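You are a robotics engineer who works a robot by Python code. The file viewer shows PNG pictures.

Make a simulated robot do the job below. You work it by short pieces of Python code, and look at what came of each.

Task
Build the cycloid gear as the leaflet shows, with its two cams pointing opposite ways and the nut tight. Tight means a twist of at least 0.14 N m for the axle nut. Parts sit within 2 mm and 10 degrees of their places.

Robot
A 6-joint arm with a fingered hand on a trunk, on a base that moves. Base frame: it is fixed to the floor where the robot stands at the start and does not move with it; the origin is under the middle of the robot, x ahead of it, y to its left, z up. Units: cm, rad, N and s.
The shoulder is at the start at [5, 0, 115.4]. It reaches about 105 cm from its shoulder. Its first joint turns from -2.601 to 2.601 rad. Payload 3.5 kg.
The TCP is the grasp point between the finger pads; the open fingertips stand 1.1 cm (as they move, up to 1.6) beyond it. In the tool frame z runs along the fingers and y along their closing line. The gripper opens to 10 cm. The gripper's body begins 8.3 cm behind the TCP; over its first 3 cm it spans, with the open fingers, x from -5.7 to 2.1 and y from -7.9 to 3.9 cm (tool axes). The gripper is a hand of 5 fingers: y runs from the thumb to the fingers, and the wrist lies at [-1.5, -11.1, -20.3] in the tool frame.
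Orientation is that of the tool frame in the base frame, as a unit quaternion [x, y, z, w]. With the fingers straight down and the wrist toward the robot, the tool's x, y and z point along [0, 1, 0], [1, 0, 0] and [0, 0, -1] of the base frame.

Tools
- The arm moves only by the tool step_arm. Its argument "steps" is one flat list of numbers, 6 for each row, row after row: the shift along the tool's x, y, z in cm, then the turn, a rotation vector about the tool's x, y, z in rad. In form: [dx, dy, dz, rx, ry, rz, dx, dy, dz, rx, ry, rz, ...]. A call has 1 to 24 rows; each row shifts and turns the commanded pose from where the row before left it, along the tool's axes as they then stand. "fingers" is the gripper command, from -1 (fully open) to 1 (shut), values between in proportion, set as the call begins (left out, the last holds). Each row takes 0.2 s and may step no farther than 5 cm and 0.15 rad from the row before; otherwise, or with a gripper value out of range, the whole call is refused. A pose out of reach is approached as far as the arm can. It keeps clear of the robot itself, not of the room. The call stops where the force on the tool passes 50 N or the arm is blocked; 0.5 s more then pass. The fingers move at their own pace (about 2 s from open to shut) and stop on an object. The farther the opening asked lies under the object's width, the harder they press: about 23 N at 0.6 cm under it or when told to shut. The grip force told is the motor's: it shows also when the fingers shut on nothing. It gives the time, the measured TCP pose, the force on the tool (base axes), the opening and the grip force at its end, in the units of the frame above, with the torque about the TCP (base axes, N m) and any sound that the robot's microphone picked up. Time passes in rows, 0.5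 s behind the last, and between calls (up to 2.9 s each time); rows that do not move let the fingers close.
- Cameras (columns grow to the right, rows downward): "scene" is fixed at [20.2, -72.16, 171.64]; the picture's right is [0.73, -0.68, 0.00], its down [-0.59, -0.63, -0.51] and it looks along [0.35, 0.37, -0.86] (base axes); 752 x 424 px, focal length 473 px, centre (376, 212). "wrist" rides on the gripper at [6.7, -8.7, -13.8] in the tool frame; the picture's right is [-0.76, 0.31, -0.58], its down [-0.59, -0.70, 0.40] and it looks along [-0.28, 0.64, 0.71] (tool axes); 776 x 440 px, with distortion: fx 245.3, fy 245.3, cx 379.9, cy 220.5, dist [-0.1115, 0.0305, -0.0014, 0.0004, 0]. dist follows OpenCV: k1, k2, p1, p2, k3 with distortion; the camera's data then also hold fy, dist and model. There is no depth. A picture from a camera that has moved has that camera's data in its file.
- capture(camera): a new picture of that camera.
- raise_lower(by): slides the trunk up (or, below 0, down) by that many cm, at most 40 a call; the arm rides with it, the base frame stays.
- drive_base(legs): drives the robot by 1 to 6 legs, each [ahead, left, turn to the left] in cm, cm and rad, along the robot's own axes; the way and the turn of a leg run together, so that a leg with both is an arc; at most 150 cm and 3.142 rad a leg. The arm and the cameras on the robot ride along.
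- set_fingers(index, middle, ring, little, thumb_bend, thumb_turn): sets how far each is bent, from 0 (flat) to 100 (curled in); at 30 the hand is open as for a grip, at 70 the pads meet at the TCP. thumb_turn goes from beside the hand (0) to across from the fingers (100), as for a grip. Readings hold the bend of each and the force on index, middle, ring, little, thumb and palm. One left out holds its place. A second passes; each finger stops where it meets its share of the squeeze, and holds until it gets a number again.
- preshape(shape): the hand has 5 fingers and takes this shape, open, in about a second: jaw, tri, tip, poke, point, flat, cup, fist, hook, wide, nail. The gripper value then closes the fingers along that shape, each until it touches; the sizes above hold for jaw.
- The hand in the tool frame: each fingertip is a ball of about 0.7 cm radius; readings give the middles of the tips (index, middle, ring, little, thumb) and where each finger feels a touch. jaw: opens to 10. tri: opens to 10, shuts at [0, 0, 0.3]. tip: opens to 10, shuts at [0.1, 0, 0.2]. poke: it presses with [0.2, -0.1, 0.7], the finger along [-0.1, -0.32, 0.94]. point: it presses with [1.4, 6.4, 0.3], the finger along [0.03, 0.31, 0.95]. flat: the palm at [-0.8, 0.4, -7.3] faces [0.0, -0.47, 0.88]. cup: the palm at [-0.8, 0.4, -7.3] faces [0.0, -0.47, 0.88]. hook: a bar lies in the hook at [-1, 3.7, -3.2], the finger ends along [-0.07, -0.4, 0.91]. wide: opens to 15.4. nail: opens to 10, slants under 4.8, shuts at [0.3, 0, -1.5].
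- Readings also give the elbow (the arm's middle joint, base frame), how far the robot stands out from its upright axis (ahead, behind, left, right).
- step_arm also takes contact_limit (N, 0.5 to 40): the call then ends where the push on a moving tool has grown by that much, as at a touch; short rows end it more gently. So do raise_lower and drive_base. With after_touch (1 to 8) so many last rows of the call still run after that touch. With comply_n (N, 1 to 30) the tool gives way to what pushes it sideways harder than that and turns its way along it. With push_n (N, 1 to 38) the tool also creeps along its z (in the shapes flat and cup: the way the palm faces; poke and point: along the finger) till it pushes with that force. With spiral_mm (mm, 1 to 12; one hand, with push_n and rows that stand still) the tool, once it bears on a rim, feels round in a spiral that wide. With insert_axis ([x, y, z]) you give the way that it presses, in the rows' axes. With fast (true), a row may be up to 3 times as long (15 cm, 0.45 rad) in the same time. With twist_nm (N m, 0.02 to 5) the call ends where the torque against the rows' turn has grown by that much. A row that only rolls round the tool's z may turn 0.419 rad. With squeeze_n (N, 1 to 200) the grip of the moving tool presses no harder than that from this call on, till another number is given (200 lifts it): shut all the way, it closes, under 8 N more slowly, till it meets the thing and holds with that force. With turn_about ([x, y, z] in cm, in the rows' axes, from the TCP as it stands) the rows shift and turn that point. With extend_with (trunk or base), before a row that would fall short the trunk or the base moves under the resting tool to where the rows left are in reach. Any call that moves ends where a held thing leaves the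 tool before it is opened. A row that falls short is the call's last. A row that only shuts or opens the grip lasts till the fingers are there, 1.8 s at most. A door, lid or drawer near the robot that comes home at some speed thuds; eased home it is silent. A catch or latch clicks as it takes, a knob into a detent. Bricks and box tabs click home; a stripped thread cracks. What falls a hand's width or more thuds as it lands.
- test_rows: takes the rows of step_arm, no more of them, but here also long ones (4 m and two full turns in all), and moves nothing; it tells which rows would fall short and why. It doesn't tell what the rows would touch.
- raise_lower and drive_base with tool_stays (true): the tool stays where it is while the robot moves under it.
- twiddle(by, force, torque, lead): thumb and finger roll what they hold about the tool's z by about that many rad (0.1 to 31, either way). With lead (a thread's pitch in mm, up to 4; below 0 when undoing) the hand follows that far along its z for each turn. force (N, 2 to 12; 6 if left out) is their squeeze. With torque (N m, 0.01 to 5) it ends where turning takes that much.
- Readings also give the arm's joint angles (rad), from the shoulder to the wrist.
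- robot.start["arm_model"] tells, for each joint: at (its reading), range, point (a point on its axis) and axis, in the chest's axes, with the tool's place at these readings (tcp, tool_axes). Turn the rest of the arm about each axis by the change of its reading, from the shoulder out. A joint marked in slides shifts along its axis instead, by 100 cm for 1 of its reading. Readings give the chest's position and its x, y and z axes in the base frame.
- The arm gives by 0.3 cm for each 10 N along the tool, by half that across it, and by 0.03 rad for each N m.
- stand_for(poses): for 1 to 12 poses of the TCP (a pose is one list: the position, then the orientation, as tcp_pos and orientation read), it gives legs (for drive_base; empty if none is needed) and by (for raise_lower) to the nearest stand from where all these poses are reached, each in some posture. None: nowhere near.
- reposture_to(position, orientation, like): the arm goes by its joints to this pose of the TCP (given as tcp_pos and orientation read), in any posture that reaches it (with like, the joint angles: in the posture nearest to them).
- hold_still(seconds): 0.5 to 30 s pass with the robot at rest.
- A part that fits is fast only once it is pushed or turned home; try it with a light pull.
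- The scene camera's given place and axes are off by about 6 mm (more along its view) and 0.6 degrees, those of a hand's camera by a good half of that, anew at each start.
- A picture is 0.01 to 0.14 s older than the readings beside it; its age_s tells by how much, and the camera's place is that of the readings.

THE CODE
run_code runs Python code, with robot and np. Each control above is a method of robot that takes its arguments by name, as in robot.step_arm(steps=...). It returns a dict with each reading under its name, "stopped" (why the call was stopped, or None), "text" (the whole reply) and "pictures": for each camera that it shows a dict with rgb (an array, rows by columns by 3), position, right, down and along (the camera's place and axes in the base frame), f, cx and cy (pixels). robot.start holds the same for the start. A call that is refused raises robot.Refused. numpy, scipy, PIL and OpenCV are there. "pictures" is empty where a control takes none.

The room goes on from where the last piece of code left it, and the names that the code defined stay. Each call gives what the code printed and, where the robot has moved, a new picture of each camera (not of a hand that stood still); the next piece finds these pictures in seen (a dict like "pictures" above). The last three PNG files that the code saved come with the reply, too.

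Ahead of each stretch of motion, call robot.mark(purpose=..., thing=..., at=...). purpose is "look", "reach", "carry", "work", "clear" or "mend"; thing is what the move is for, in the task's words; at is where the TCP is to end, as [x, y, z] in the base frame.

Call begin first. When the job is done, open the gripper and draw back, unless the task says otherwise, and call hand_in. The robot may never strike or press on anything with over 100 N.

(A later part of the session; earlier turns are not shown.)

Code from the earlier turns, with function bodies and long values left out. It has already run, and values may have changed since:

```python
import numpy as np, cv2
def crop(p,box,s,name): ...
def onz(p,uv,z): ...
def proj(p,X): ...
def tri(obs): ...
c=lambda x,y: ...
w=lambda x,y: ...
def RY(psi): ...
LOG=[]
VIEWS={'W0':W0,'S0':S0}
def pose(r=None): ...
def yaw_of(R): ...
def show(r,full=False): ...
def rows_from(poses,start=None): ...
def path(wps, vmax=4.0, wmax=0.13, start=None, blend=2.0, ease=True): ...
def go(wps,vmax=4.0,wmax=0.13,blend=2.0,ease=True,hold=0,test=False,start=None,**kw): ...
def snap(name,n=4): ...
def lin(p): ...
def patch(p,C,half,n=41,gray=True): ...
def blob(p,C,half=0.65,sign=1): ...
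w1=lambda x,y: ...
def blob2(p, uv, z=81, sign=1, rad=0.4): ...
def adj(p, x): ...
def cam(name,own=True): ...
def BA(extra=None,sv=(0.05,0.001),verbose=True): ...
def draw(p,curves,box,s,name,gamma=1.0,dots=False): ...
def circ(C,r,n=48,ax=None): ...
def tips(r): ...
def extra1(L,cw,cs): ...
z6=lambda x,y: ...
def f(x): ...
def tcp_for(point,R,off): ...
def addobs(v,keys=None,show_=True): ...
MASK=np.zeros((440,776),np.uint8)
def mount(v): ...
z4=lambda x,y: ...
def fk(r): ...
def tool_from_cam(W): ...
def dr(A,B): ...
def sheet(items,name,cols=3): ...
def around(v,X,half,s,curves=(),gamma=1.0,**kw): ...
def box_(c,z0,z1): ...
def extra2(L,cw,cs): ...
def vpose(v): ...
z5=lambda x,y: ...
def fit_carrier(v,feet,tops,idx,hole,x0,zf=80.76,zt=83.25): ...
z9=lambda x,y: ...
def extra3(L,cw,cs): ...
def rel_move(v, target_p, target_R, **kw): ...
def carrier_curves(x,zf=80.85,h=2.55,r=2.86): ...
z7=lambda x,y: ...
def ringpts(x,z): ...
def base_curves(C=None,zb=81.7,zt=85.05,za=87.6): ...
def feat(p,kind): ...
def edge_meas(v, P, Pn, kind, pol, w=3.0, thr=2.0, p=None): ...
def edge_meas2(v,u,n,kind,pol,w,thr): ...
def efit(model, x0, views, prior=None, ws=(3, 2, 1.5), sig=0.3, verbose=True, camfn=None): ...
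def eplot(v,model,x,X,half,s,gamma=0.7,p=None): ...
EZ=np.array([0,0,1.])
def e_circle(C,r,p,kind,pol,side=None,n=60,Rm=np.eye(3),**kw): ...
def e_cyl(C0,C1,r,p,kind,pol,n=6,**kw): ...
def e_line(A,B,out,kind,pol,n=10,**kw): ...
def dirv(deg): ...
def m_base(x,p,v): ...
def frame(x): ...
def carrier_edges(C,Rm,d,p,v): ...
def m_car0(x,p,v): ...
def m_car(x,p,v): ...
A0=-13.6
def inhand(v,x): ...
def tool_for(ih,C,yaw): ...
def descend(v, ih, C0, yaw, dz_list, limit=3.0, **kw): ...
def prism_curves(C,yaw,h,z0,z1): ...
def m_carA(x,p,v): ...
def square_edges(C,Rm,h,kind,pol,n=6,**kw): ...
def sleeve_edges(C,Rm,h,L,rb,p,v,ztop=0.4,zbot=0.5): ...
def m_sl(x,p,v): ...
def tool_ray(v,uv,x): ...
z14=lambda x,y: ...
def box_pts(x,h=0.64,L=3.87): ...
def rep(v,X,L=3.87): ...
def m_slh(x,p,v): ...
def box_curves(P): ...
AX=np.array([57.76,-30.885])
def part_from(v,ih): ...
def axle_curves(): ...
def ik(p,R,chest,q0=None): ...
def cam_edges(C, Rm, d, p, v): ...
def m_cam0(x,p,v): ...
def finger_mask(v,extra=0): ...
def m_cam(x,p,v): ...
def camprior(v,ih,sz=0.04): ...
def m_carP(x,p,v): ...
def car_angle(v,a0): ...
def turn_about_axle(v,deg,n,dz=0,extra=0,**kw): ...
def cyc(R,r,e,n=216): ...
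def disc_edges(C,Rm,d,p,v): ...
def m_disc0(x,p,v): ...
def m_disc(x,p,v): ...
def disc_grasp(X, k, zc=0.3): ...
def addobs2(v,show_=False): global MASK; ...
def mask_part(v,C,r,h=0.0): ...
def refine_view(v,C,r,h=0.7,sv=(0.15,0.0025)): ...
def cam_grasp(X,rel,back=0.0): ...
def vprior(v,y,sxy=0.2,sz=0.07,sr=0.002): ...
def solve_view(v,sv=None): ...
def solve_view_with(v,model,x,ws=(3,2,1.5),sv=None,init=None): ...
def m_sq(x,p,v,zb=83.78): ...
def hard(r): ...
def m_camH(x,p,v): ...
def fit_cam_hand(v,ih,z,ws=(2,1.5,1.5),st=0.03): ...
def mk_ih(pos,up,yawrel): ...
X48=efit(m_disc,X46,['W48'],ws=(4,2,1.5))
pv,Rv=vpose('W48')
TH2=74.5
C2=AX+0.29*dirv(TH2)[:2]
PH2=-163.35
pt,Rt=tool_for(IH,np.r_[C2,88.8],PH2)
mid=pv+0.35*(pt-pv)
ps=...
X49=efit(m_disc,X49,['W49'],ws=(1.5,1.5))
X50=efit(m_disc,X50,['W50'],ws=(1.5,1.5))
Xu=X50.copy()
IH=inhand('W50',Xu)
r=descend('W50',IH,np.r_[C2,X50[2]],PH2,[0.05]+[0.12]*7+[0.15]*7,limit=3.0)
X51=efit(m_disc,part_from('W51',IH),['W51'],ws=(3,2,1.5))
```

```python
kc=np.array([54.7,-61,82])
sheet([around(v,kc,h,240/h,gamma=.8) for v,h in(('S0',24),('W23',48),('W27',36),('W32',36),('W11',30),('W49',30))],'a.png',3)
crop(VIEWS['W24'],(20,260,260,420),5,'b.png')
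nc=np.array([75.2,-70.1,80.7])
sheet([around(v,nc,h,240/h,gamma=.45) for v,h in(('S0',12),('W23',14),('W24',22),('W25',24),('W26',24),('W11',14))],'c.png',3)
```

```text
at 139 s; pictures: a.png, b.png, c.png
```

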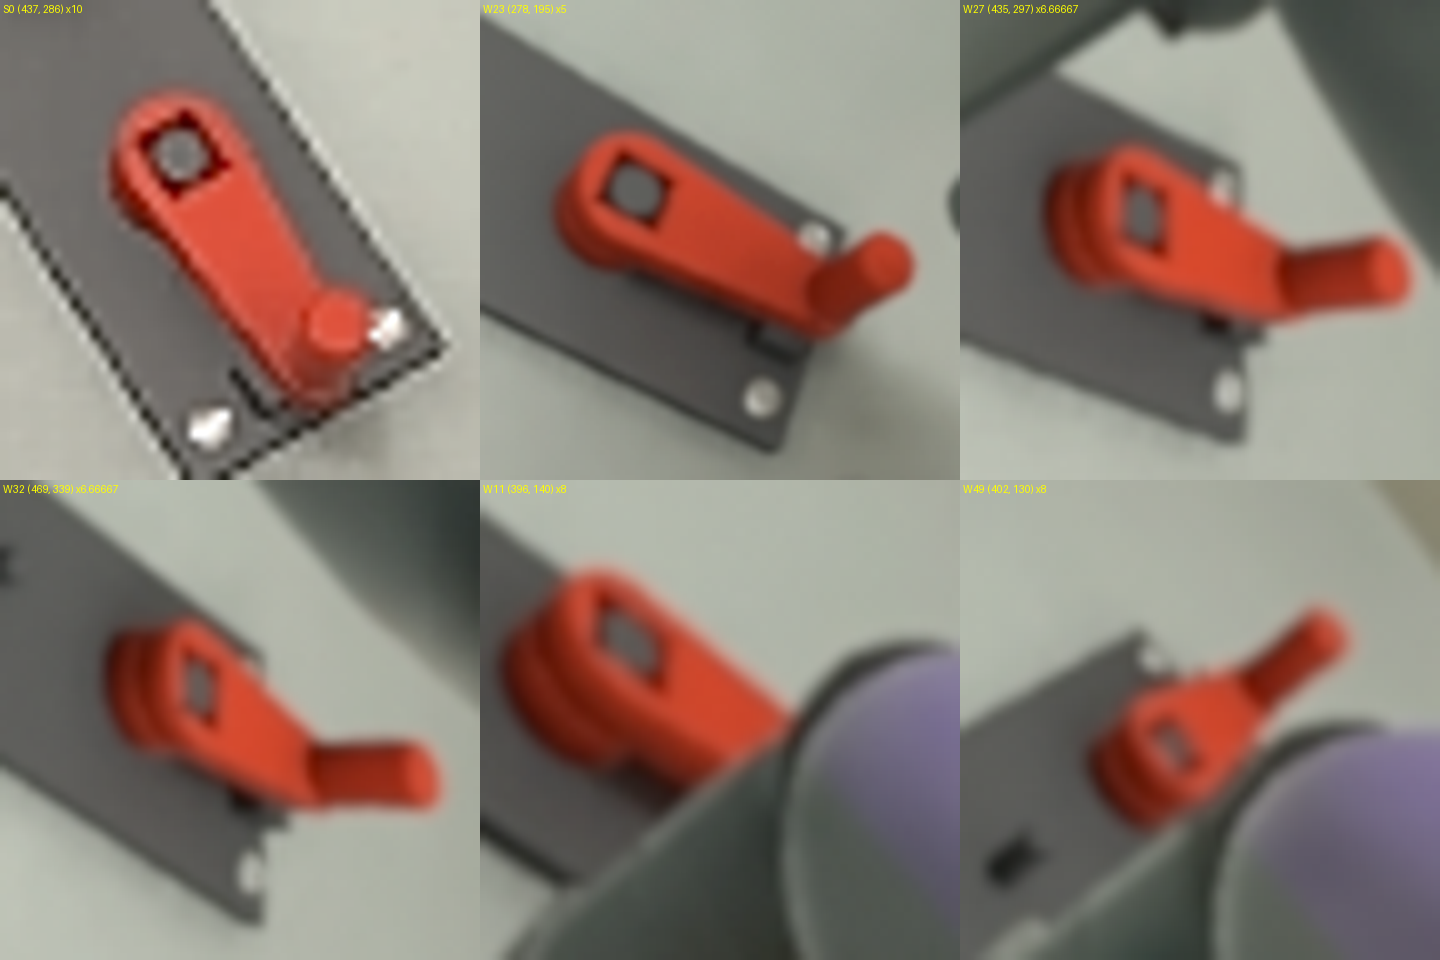

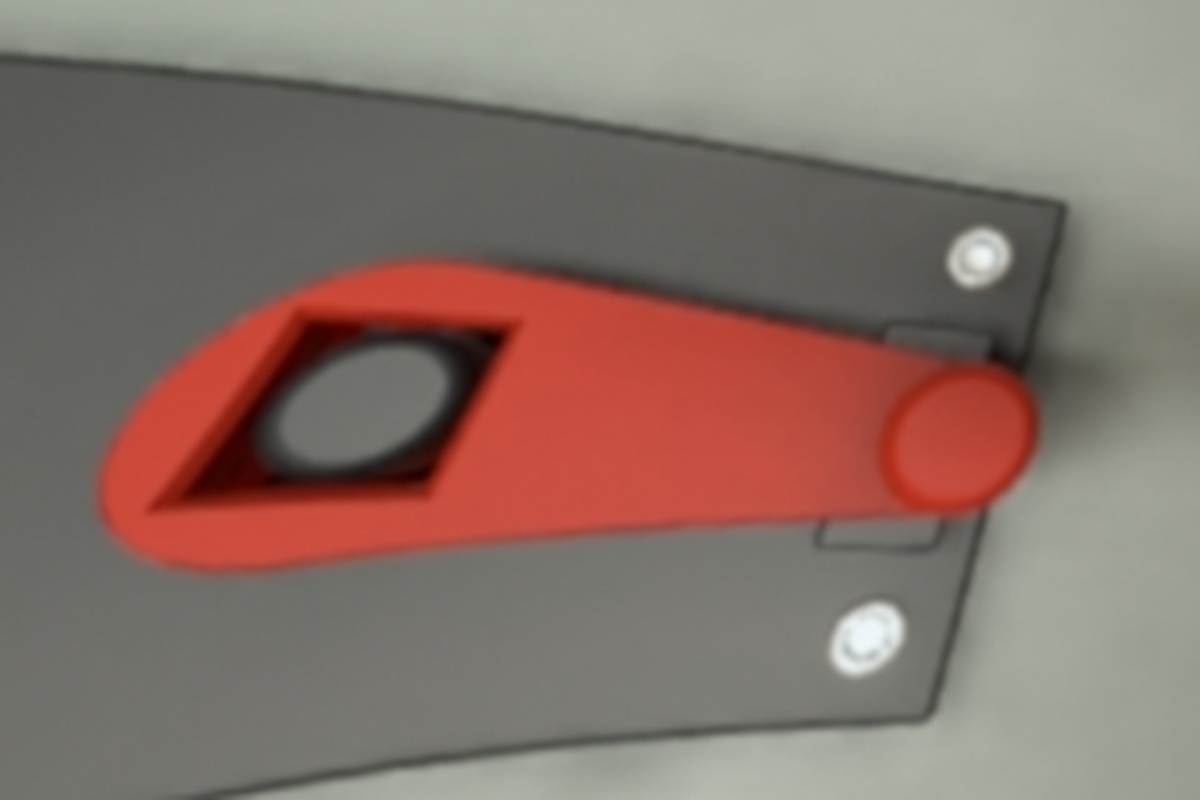

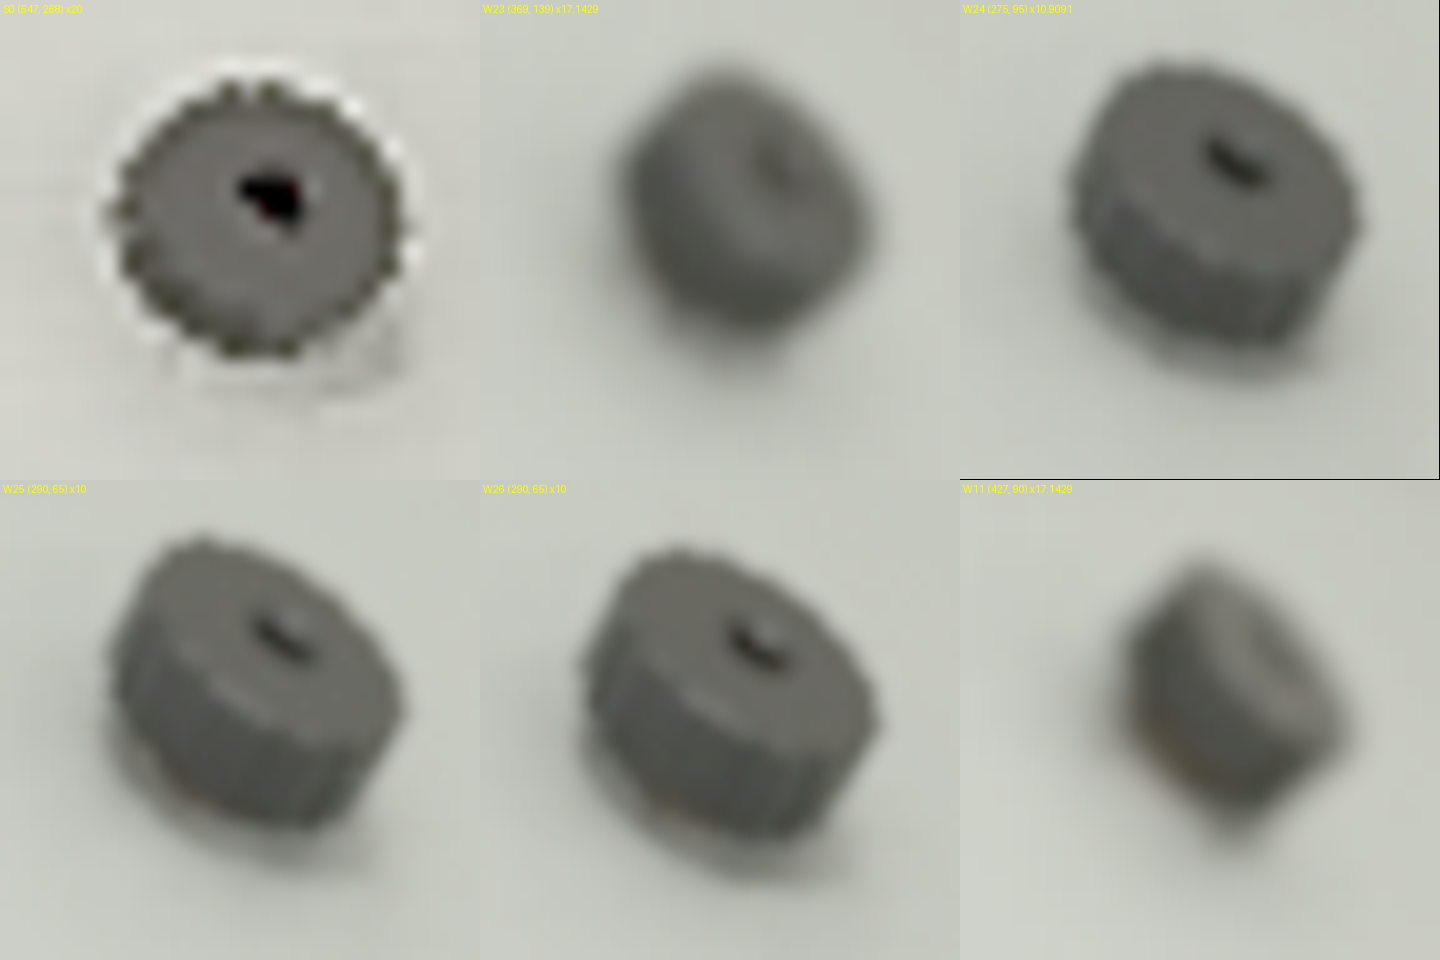

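```python
def crank_edges(C,Rm,d,p,v):
    r1,r2,L,H,hh,rk,hk,ta=d; up=Rm[:,2]; vw0=Rm.T@(VIEWS[v]['position']-C); E=[]
    al=np.arcsin((r1-r2)/L); n=48; a=np.arange(n)*360/n
    back=(a>88)&(a<272)
    E.append(e_circle(C,r1,p,'red',-1,'far',n=n,Rm=Rm,thr=8,keep=back))
    E.append(e_circle(C-H*up,r1,p,'red',-1,'near',n=n,Rm=Rm,thr=6,keep=(a>60)&(a<300),w=.6))
    E.append(e_circle(C,r1,p,'gray',-1,'near',n=n,Rm=Rm,thr=4,keep=back,w=.6))
    for sg in(1,-1):
        nn=np.array([np.sin(al),sg*np.cos(al),0]); A=C+Rm@(r1*nn); B=C+Rm@([L,0,0]+r2*nn); B=A+0.8*(B-A)
        near=vw0[1]*sg>1.0
        E.append(e_line(A,B,Rm@nn,'gray' if near else 'red',-1,n=14,thr=4 if near else 8))
        E.append(e_line(A+0.3*(B-A)-ta*up,B-ta*up,Rm@nn,'red',-1,n=10,thr=6,keep=np.full(10,near),w=.6))
    E+=square_edges(C,Rm,hh,'red',1,n=6,thr=8)
    K=C+Rm@[L,0,0]; E.append(e_circle(K+hk*up,rk,p,'red',-1,'far',n=24,Rm=Rm,thr=8)); E.append(e_cyl(K+0.8*up,K+(hk-0.1)*up,rk,p,'red',-1,n=6,thr=8))
    return E
def m_cr0(x,p,v): return crank_edges(*frame(list(x[:4])+[0,0]),x[4:12],p,v)
hub=tri([(cam('S0'),np.array([437+18.2,286+15.3])),(cam('W23'),np.array([278+(636-480)/5,195+188/5])),(cam('W27'),np.array([435+(1142-960)/6.667,297+213/6.667]))]); print(hub)
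kn=tri([(cam('S0'),np.array([437+33.7,286+32.5])),(cam('W23'),np.array([278+(885-480)/5,195+263/5])),(cam('W27'),np.array([435+(1388-960)/6.667,297+272/6.667]))]); print(kn)
for v in('W23','W27','W32','W24'): VIEWS[v]['mask']=np.zeros_like(MASK)
XK=efit(m_cr0,list(hub[0])+[-103.6,1.2,0.62,4.5,1.6,0.7,0.6,kn[0][2]-hub[0][2],0.7],['S0','W23','W27','W32','W49','W11','W19'],ws=(3,2,1.5,1.5)); DK=XK[4:12]
sheet([eplot(v,m_cr0,XK,kc,h,240/h) for v,h in(('S0',24),('W23',48),('W27',36),('W32',36),('W11',30),('W49',30))],'a.png',3)
```

```text
(array([ 55.10451961, -58.97902045,  82.2018797 ]), [array([-0.1,  0. ]), array([-0.1,  0.2]), array([ 0.1, -0.3])])
(array([ 53.91282182, -63.63804779,  84.43194692]), [array([-0., -0.]), array([-0.1,  0.3]), array([ 0.1, -0.2])])
x [  55.05   -59.      82.237 -103.834    1.248    0.817    4.775    1.302    0.621    0.597    2.35     0.215] 
sd [0.006 0.008 0.008 0.117 0.006 0.018 0.014 0.015 0.005 0.006 0.014 0.042] n 796 med px 0.18
at 139 s; pictures: a.png
```

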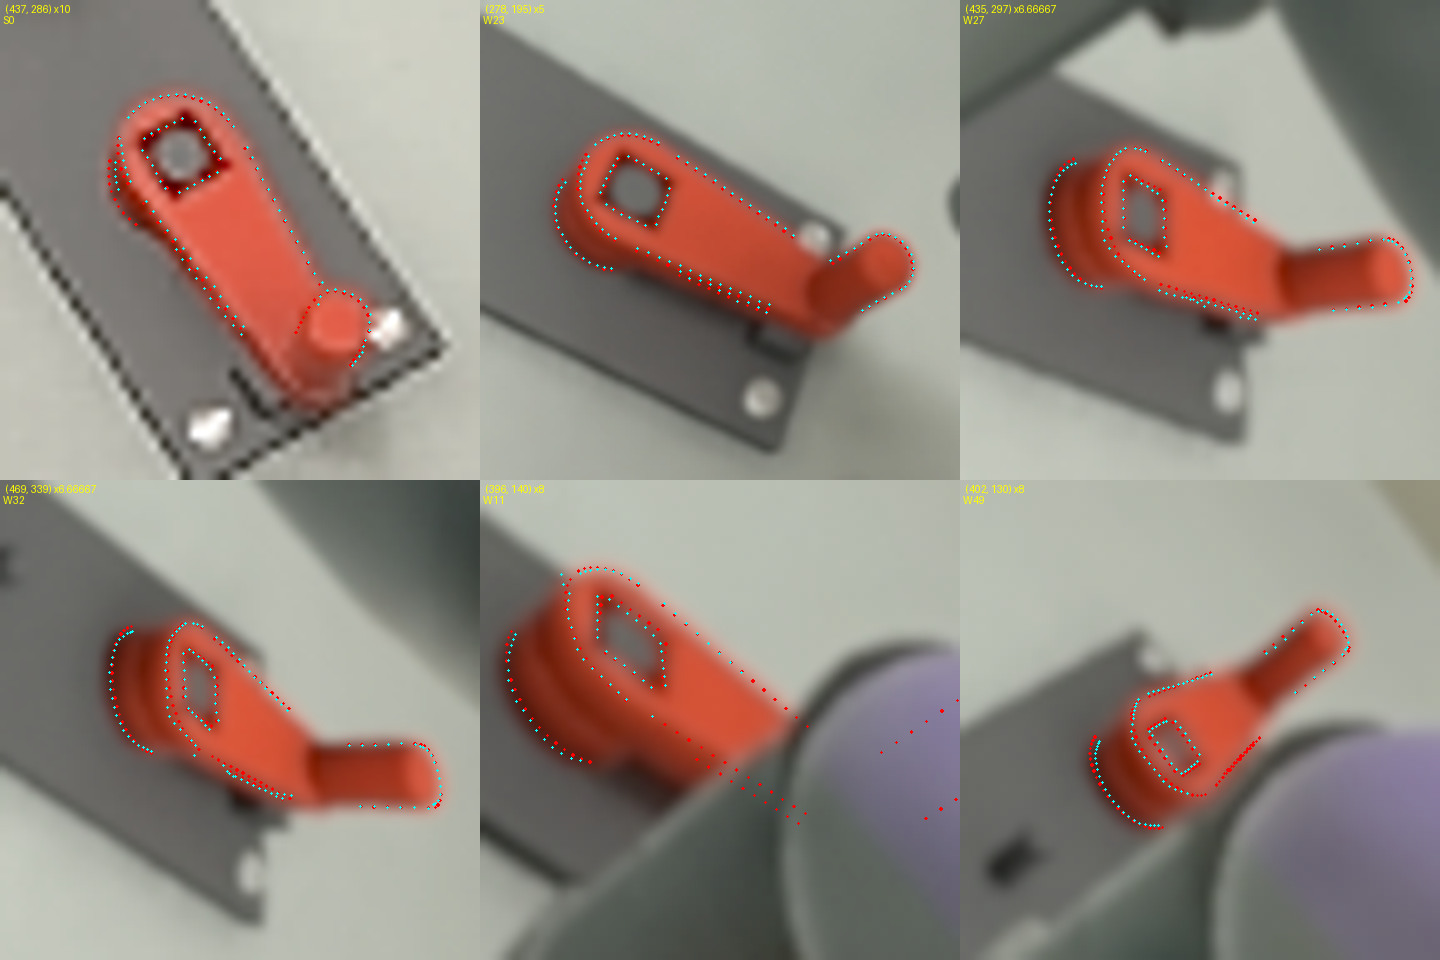

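```python
import inspect
print(pose())
print(XK)
print(list(VIEWS.keys()))
```

```text
(array([ 57.81, -30.21,  84.94]), array([[ 0.99045049,  0.13763308,  0.00806003],
       [ 0.13781326, -0.99001806, -0.02952541],
       [ 0.0039159 ,  0.03035423, -0.99953153]]))
[  55.0497236   -59.0003366    82.23659785 -103.83412878    1.24839549    0.81655125    4.77457774    1.30217011    0.62077197    0.59659198    2.350334      0.21461742]
['W0', 'S0', 'W1', 'S1', 'W2', 'S2', 'W3', 'S3', 'W4', 'S4', 'W5', 'S5', 'W6', 'S6', 'W7', 'S7', 'W8', 'S8', 'W9', 'S9', 'W10', 'S10', 'W11', 'S11', 'W12', 'S12', 'W13', 'S13', 'W14', 'S14', 'W15', 'S15', 'W16', 'S16', 'W17', 'S17', 'W18', 'S18', 'W19', 'S19', 'W20', 'S20', 'W21', 'S21', 'W22', 'S22', 'W23', 'S23', 'W24', 'S24', 'W25', 'S25', 'W26', 'S26', 'W27', 'S27', 'W28', 'S28', 'W29', 'S29', 'W30', 'S30', 'W31', 'S31', 'W32', 'S32', 'W33', 'S33', 'W34', 'S34', 'W35', 'S35', 'W36', 'S36', 'W37', 'S37', 'W38', 'S38', 'W39', 'S39', 'W40', 'S40', 'W41', 'S41', 'W42', 'S42', 'W43', 'S43', 'W44', 'S44', 'W45', 'S45', 'W46', 'S46', 'W47', 'S47', 'W48', 'S48', 'W49', 'S49', 'W50', 'S50', 'W51', 'S51']
at 139 s; pictures: none, as the robot has not moved
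```

```python
from PIL import Image
Image.fromarray(VIEWS['W51']['rgb'].astype(np.uint8)).resize((1552,880),Image.LANCZOS).save('a.png')
Image.fromarray(VIEWS['S51']['rgb'].astype(np.uint8)).resize((1504,848),Image.LANCZOS).save('b.png')
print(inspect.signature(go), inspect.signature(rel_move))
print(LOG[-1]['text'])
print(vpose('W51'))
```

```text
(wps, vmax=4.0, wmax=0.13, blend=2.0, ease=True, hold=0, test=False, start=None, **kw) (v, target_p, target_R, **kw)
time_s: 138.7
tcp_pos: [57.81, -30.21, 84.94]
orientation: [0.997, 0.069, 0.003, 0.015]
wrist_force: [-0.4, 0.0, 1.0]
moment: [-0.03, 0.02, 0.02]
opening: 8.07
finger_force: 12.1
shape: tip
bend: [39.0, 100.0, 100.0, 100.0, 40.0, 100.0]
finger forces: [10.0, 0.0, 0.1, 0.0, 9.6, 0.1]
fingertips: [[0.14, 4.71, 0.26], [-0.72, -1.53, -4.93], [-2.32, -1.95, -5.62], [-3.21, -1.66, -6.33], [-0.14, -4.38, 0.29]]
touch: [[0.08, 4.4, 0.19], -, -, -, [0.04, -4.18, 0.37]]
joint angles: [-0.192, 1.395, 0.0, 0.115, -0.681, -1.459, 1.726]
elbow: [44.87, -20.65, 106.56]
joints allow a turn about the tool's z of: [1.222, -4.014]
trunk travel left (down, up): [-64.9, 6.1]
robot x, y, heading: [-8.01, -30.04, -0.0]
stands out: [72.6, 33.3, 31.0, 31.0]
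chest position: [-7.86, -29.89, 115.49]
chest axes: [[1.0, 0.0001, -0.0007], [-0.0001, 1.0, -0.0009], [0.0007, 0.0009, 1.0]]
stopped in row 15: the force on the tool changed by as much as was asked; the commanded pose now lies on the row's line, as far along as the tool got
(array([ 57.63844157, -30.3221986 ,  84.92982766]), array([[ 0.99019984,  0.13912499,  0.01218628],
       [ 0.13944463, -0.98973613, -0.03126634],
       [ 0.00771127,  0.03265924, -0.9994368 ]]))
at 139 s; pictures: a.png, b.png
```

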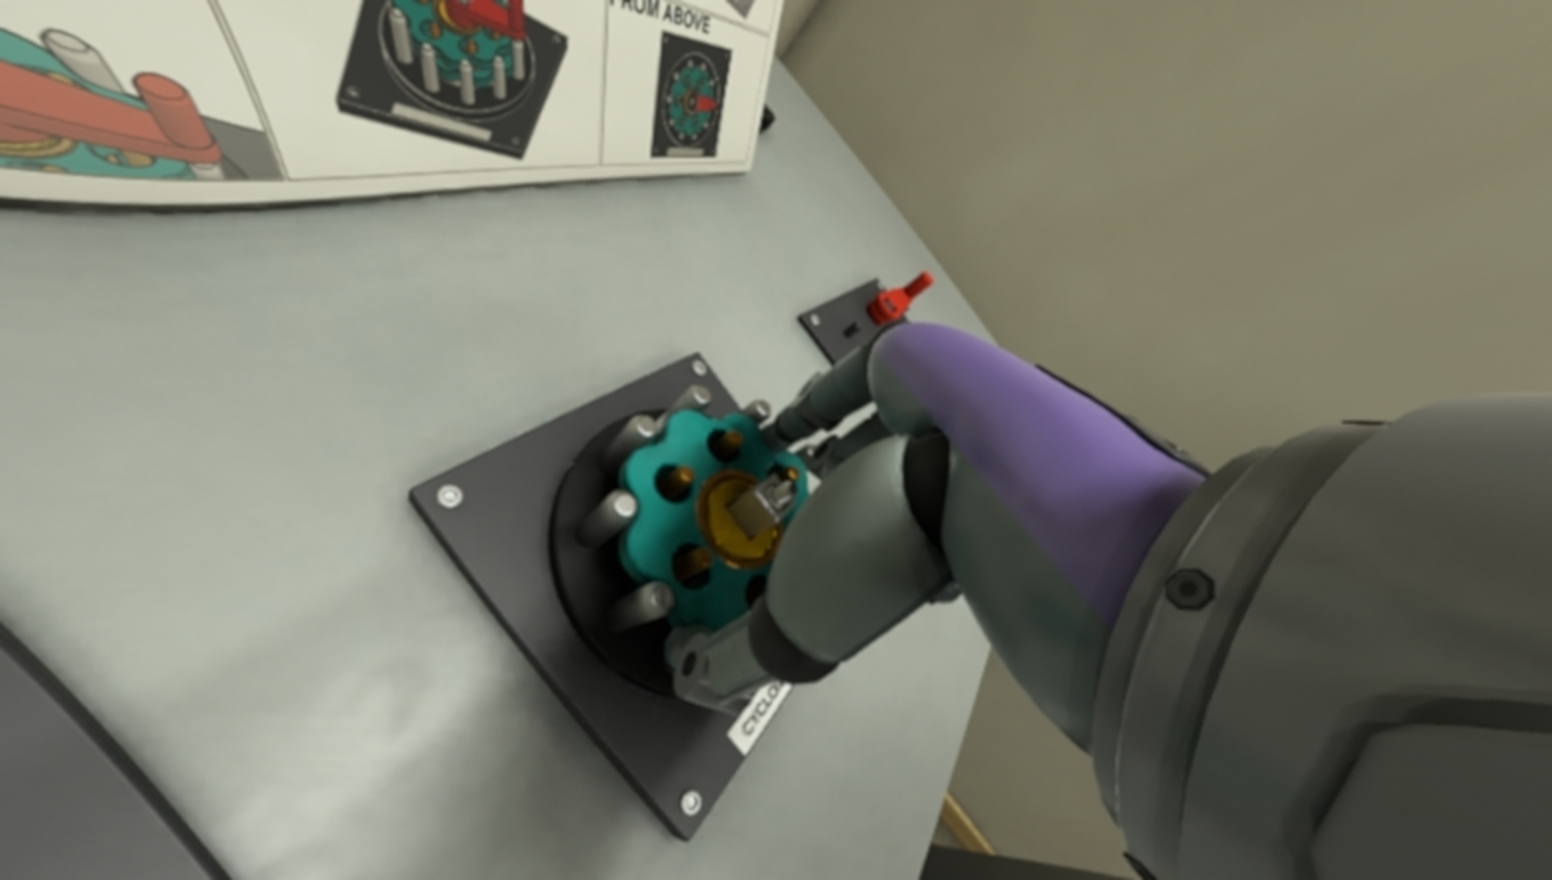

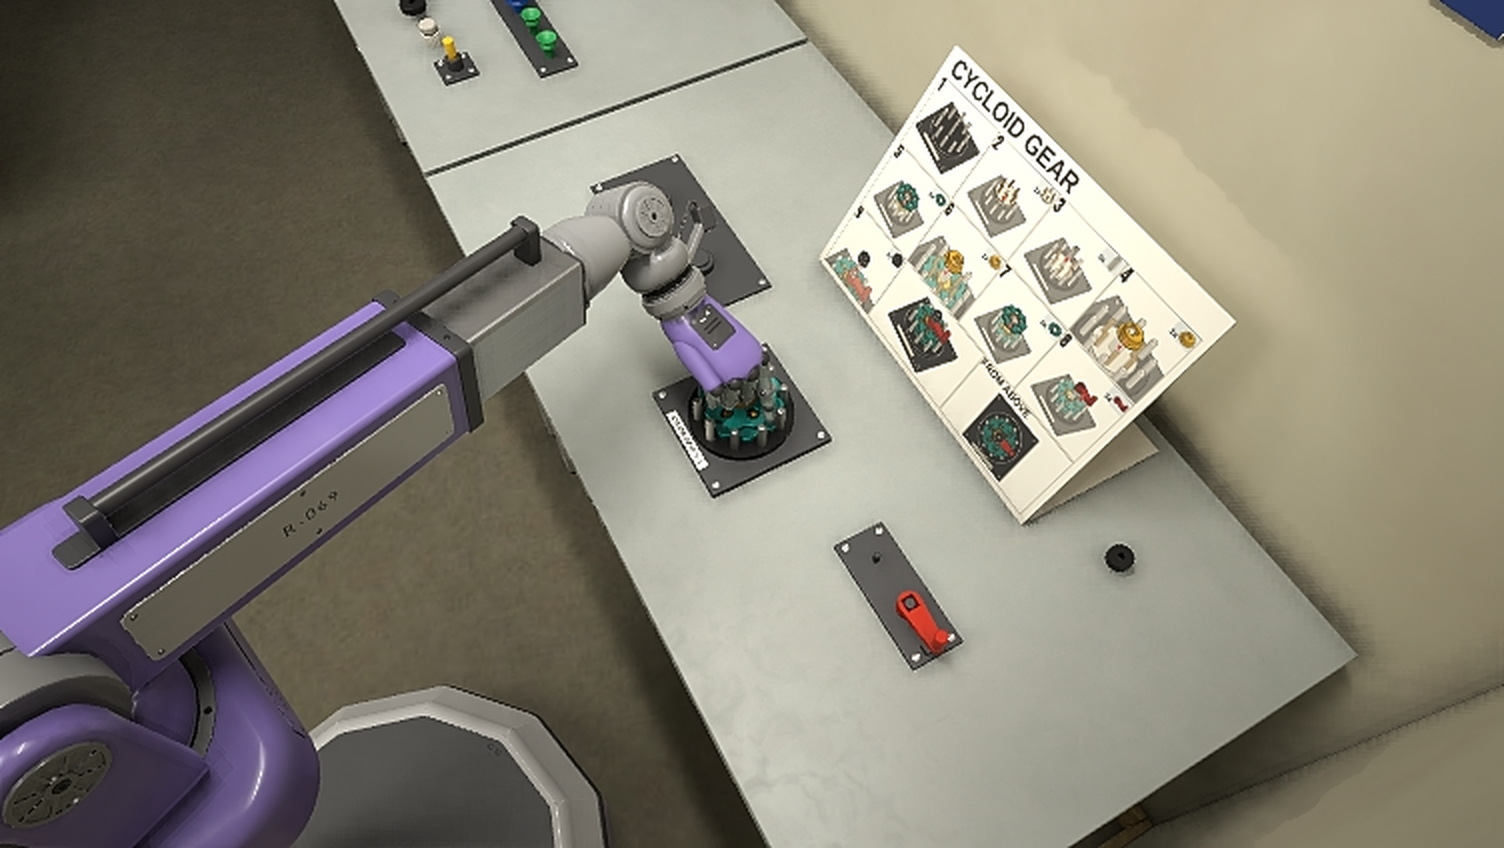

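```python
p,R=pose()
robot.mark(purpose='clear',thing='disc 2',at=[float(p[0]),float(p[1]),89.4])
ps=[(p,R)]+[(p+[0,0,z],R) for z in (0.2,0.8,1.8,3.0,4.4)]
r=show(robot.step_arm(steps=rows_from(ps,(p,R)),fingers=-0.9))
snap('52'); v='W52'; finger_mask(v); addobs2(v); solve_view(v); print(vpose(v))
sheet([around(v,[AX[0],AX[1],85],80,5,gamma=0.7),around('S52',[AX[0],AX[1],85],50,8,gamma=0.7)],'a.png',2)
```

```text
t 141.8 tcp [ 57.83 -30.22  89.28] yaw -82.09 z-axis [ 0.0081 -0.0295 -0.9995] F [-0.7, -0.3, 0.1] M [-0.01, 0.0, 0.02] open 9.54 grip 0.0 ff [0.0, 0.0, 0.1, 0.1, 0.1, 0.1] STOP: None
    joints allow a turn about the tool's z of [0.873, -3.84]
W52 ['bFL', 'bBR', 'bBL', 'cBL'] world shift [-0.09 -0.03  0.04] max res 0.21
(array([ 57.64741364, -30.29766572,  89.15253513]), array([[ 0.99030476,  0.13843049,  0.01155365],
       [ 0.13871647, -0.98989499, -0.02942187],
       [ 0.00736401,  0.0307393 , -0.99950031]]))
at 142 s; pictures: scene, wrist, a.png
```

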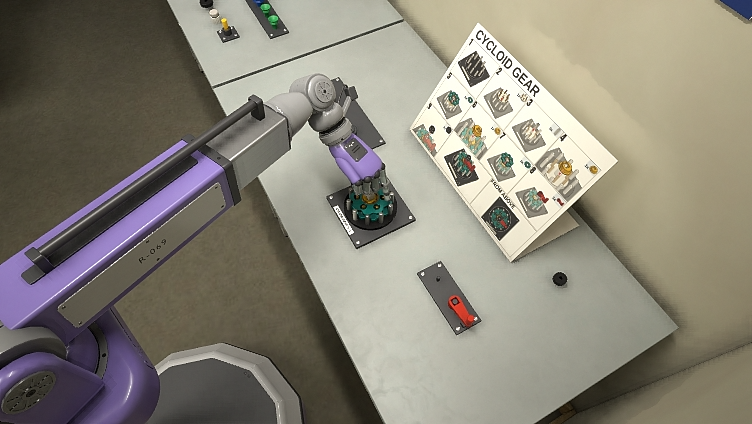

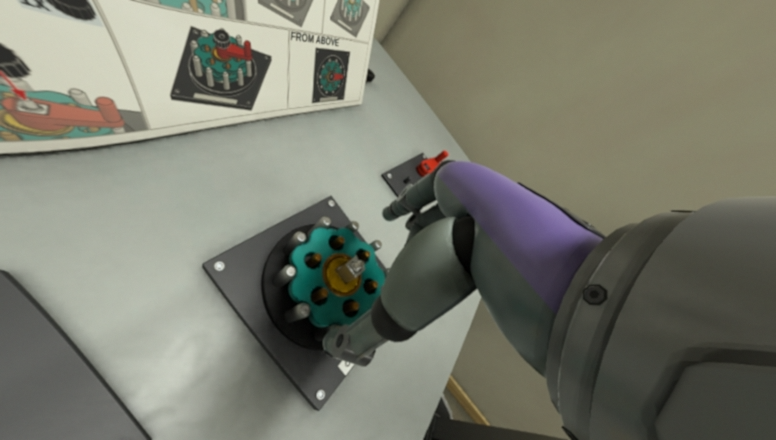

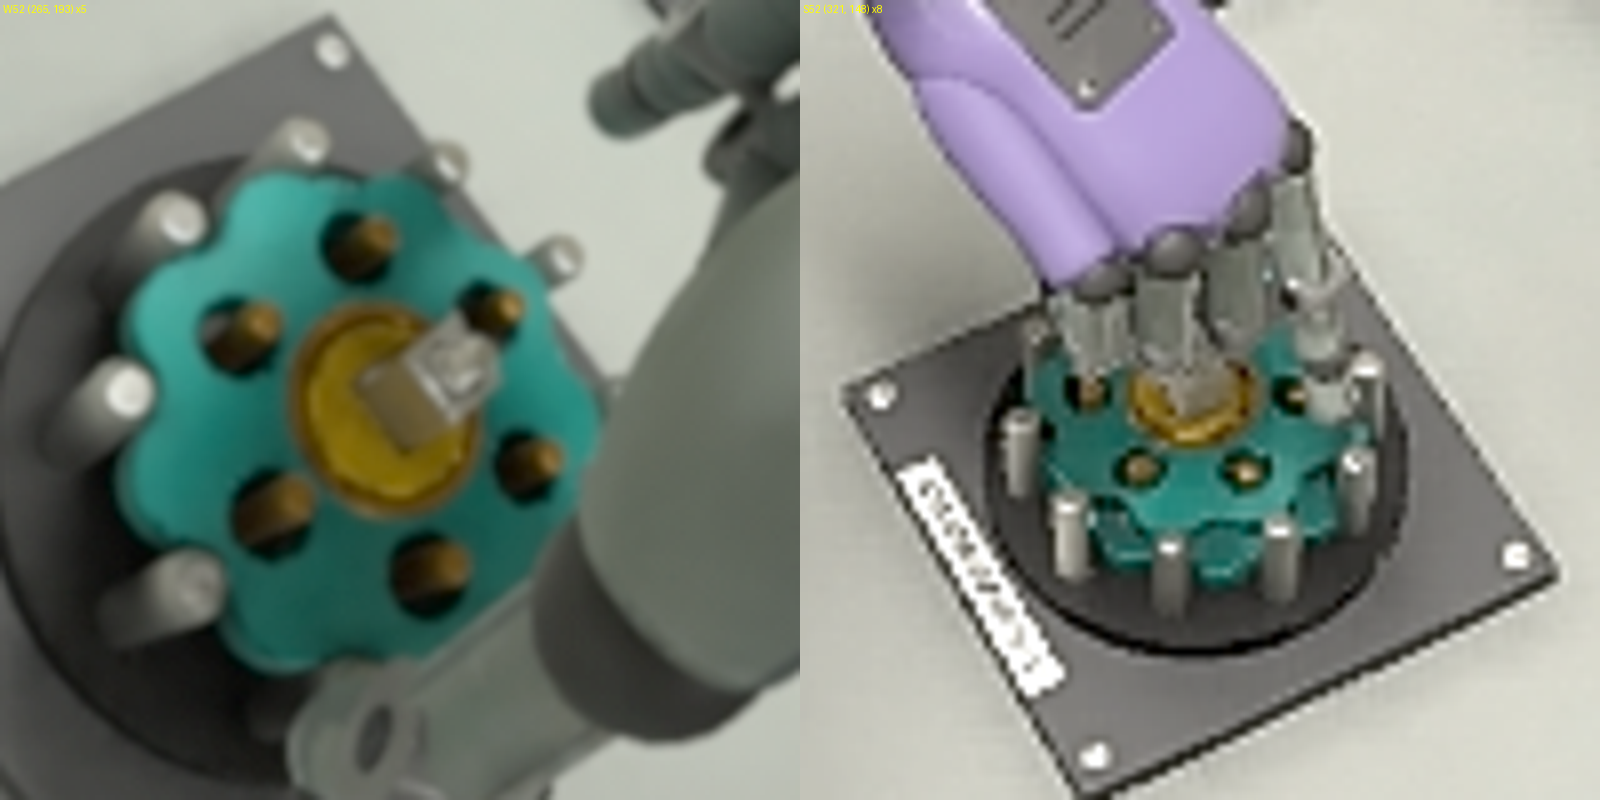

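```python
CK=XK[:3]
cands=[]
for v in VIEWS:
    if v[0]!='W': continue
    try:
        p=cam(v); u=proj(p,CK); d=np.linalg.norm(np.array(p['position'])-CK)
        if 20<u[0]<756 and 20<u[1]<420 and (np.array(CK)-p['position'])@p['along']>0: cands.append((round(d,1),v,u.round()))
    except Exception as e: pass
cands.sort(key=lambda t:t[0]); print(cands[:14])
ims=[around(v,CK+[-.5,-2,0],60,5,gamma=0.7) for d,v,u in cands[:5]]+[around('S52',CK+[-.5,-2,0],30,10,gamma=0.7)]
sheet(ims,'a.png',3)
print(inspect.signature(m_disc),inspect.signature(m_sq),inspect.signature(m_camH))
```

```text
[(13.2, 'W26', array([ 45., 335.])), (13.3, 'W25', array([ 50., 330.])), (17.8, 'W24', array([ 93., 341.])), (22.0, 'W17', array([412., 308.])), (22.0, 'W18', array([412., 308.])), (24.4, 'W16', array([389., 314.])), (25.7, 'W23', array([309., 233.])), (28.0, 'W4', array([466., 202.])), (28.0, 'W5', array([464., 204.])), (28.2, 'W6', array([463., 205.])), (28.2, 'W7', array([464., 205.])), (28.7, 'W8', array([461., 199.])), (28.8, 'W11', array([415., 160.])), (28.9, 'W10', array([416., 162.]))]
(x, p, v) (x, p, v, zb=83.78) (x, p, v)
at 142 s; pictures: a.png
```

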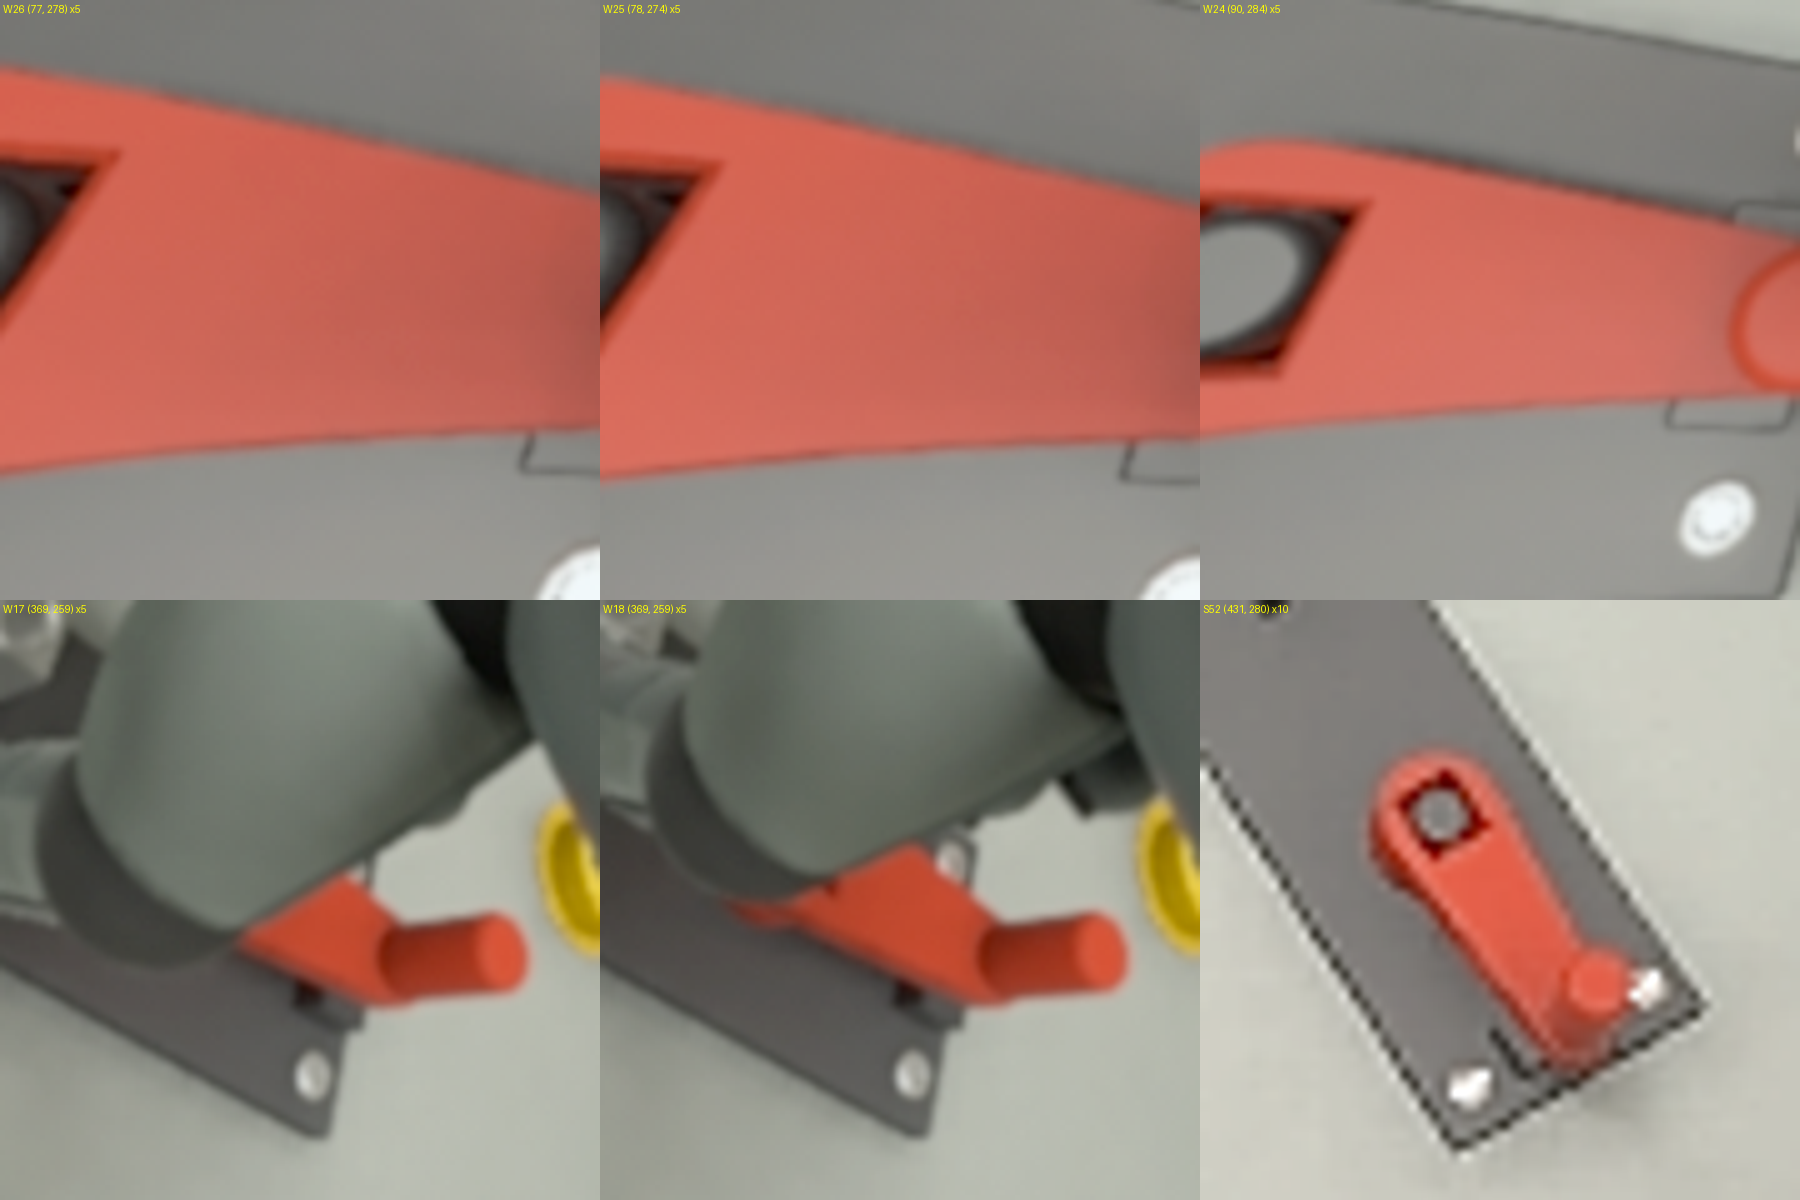

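```python
Rk=RY(-13.8); G=tcp_for([CK[0],CK[1],CK[2]-0.42],Rk,[0,0.1,0.3]); print(G)
H=G+[0,0,3.6]
pv,Rv=vpose('W52')
robot.mark(purpose='reach',thing='crank',at=[float(x) for x in G])
wps=[(pv+[-0.5,-4,2.2],RY(-74)),(H+[0.3,3.5,3.0],RY(-18)),(H,Rk)]
print(go(wps,start=(pv,Rv),test=True))
```

```text
[ 54.95261018 -58.97648325  82.11659785]
12 every row is in reach
fingertips at the last pose, as now bent (base frame): [[60.4, -60.0, 85.9], [53.8, -59.5, 89.1], [53.0, -60.7, 90.0], [52.9, -61.7, 90.8], [49.8, -57.5, 85.6]]
None
at 142 s; pictures: scene, wrist
```

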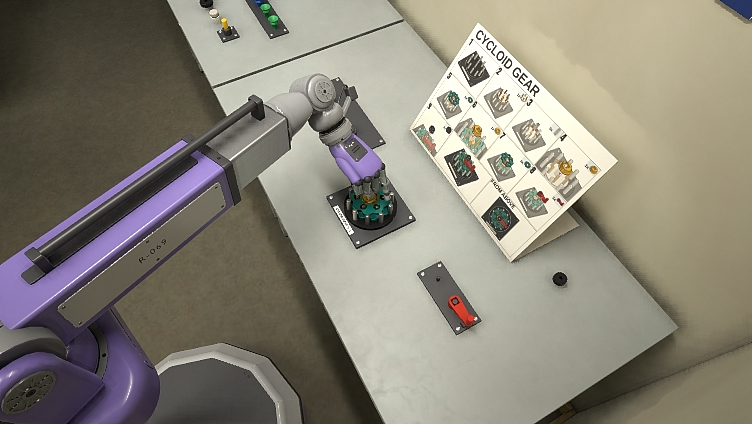

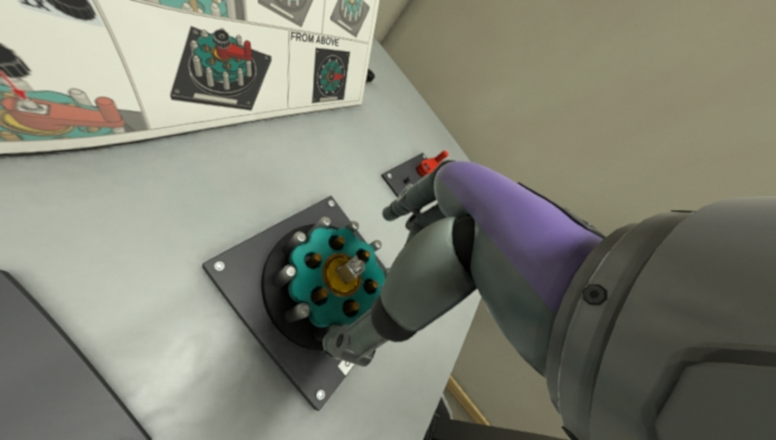

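```python
r=go(wps,start=(pv,Rv),fingers=0.14)
snap('53'); v='W53'; finger_mask(v); addobs2(v); solve_view(v); print(vpose(v)); print(LOG[-1]['fingertips'])
x=efit(m_cr0,XK,[v,'W24','W25','W17','W23'],prior=lambda x:hard((x[4:]-XK[4:])/0.3))
sheet([eplot(v,m_cr0,x,CK+[-.3,-1,0],90,6),around(v,CK+[-.3,-1,0],90,6,gamma=0.7)],'a.png',2)
```

```text
t 145.3 tcp [ 55.12 -58.65  85.88] yaw -13.97 z-axis [-0.0012  0.0016 -1.    ] F [-0.4, -1.1, -0.3] M [0.03, -0.01, 0.01] open 4.01 grip 0.1 ff [0.0, 0.0, 0.0, 0.0, 0.0, 0.1] STOP: None
    joints allow a turn about the tool's z of [2.793, -2.269]
W53 ['bBR', 'cFL', 'cBL'] world shift [ 0.06 -0.05  0.01] max res 0.15
(array([ 55.07676409, -58.68307445,  85.89358347]), array([[ 0.24167429,  0.97035694, -0.0009714 ],
       [ 0.9703571 , -0.24167326,  0.00106833],
       [ 0.0008019 , -0.00120079, -0.99999896]]))
[[0.0, 2.8, 0.41], [-0.93, -1.19, -3.27], [-2.41, -1.71, -4.07], [-3.3, -1.63, -4.74], [0.01, -3.03, 0.32]]
x [  55.062  -59.004   82.256 -103.487    1.232    0.786    4.803    1.346    0.661    0.661    2.247    0.236] 
sd [0.002 0.003 0.008 0.059 0.003 0.006 0.005 0.024 0.002 0.003 0.016 0.048] n 1210 med px 0.01
at 145 s; pictures: scene, wrist
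```

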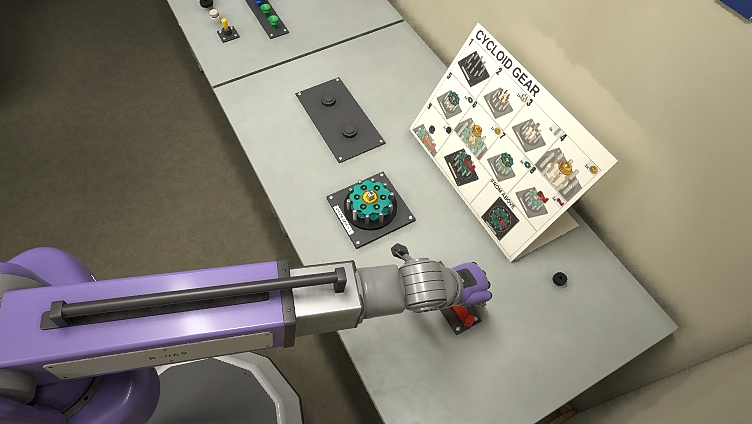

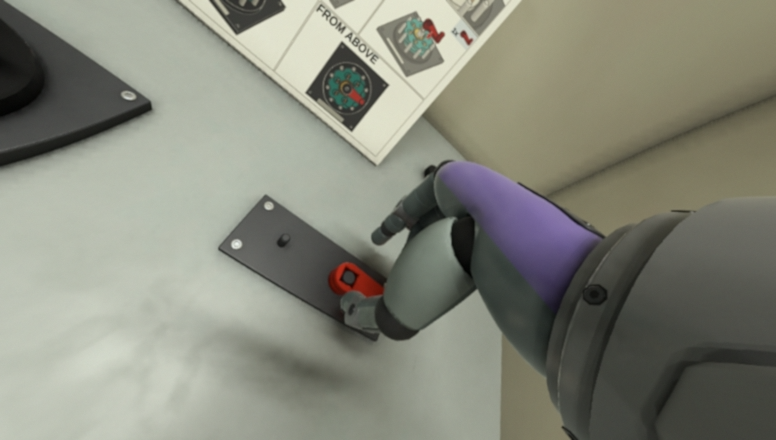

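```python
p=cam('W52')
for u in [(375,238),(503,308),(540,462),(448,572),(288,500),(258,322)]:
    uu=np.array([265+u[0]/5,193+u[1]/5]); X=onz(p,uu,85.35); d=X[:2]-AX[:2]
    print(X.round(2),np.hypot(*d).round(2),np.degrees(np.arctan2(d[1],d[0])).round(1))
x=efit(m_cr0,XK,['W53','W24','W25','W17','W23'],prior=lambda x:hard((x[4:]-XK[4:])/0.3))
XK2=x.copy()
sheet([eplot('W53',m_cr0,x,CK+[-.3,-1,0],45,12),around('W53',CK+[-.3,-1,0],45,12,gamma=0.7),around('S53',[AX[0],AX[1],85],35,15,gamma=0.7)],'a.png',2)
```

```text
[ 59.83 -32.76  85.35] 2.8 -42.1
[ 57.17 -33.49  85.35] 2.68 -102.8
[ 55.1  -31.52  85.35] 2.73 -166.6
[ 55.63 -28.8   85.35] 2.98 135.7
[ 58.48 -28.04  85.35] 2.93 75.8
[ 60.52 -30.02  85.35] 2.89 17.3
x [  55.062  -59.004   82.256 -103.487    1.232    0.786    4.803    1.346    0.661    0.661    2.247    0.236] 
sd [0.002 0.003 0.008 0.059 0.003 0.006 0.005 0.024 0.002 0.003 0.016 0.048] n 1210 med px 0.01
at 145 s; pictures: none, as the robot has not moved
```

```python
import os,time
print(os.getcwd(), [(f,os.path.getmtime(f)-time.time(),os.path.getsize(f)) for f in os.listdir('.') if f in('a.png','b.png')])
sheet([eplot('W53',m_cr0,XK2,CK+[-.3,-1,0],45,8),around('W53',CK+[-.3,-1,0],45,8,gamma=0.7)],'c.png',2)
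```

```text
/workdir/runs/start0 [('a.png', -16.80962347984314, 914475), ('b.png', -165.5496382713318, 1133881)]
at 145 s; pictures: c.png
```

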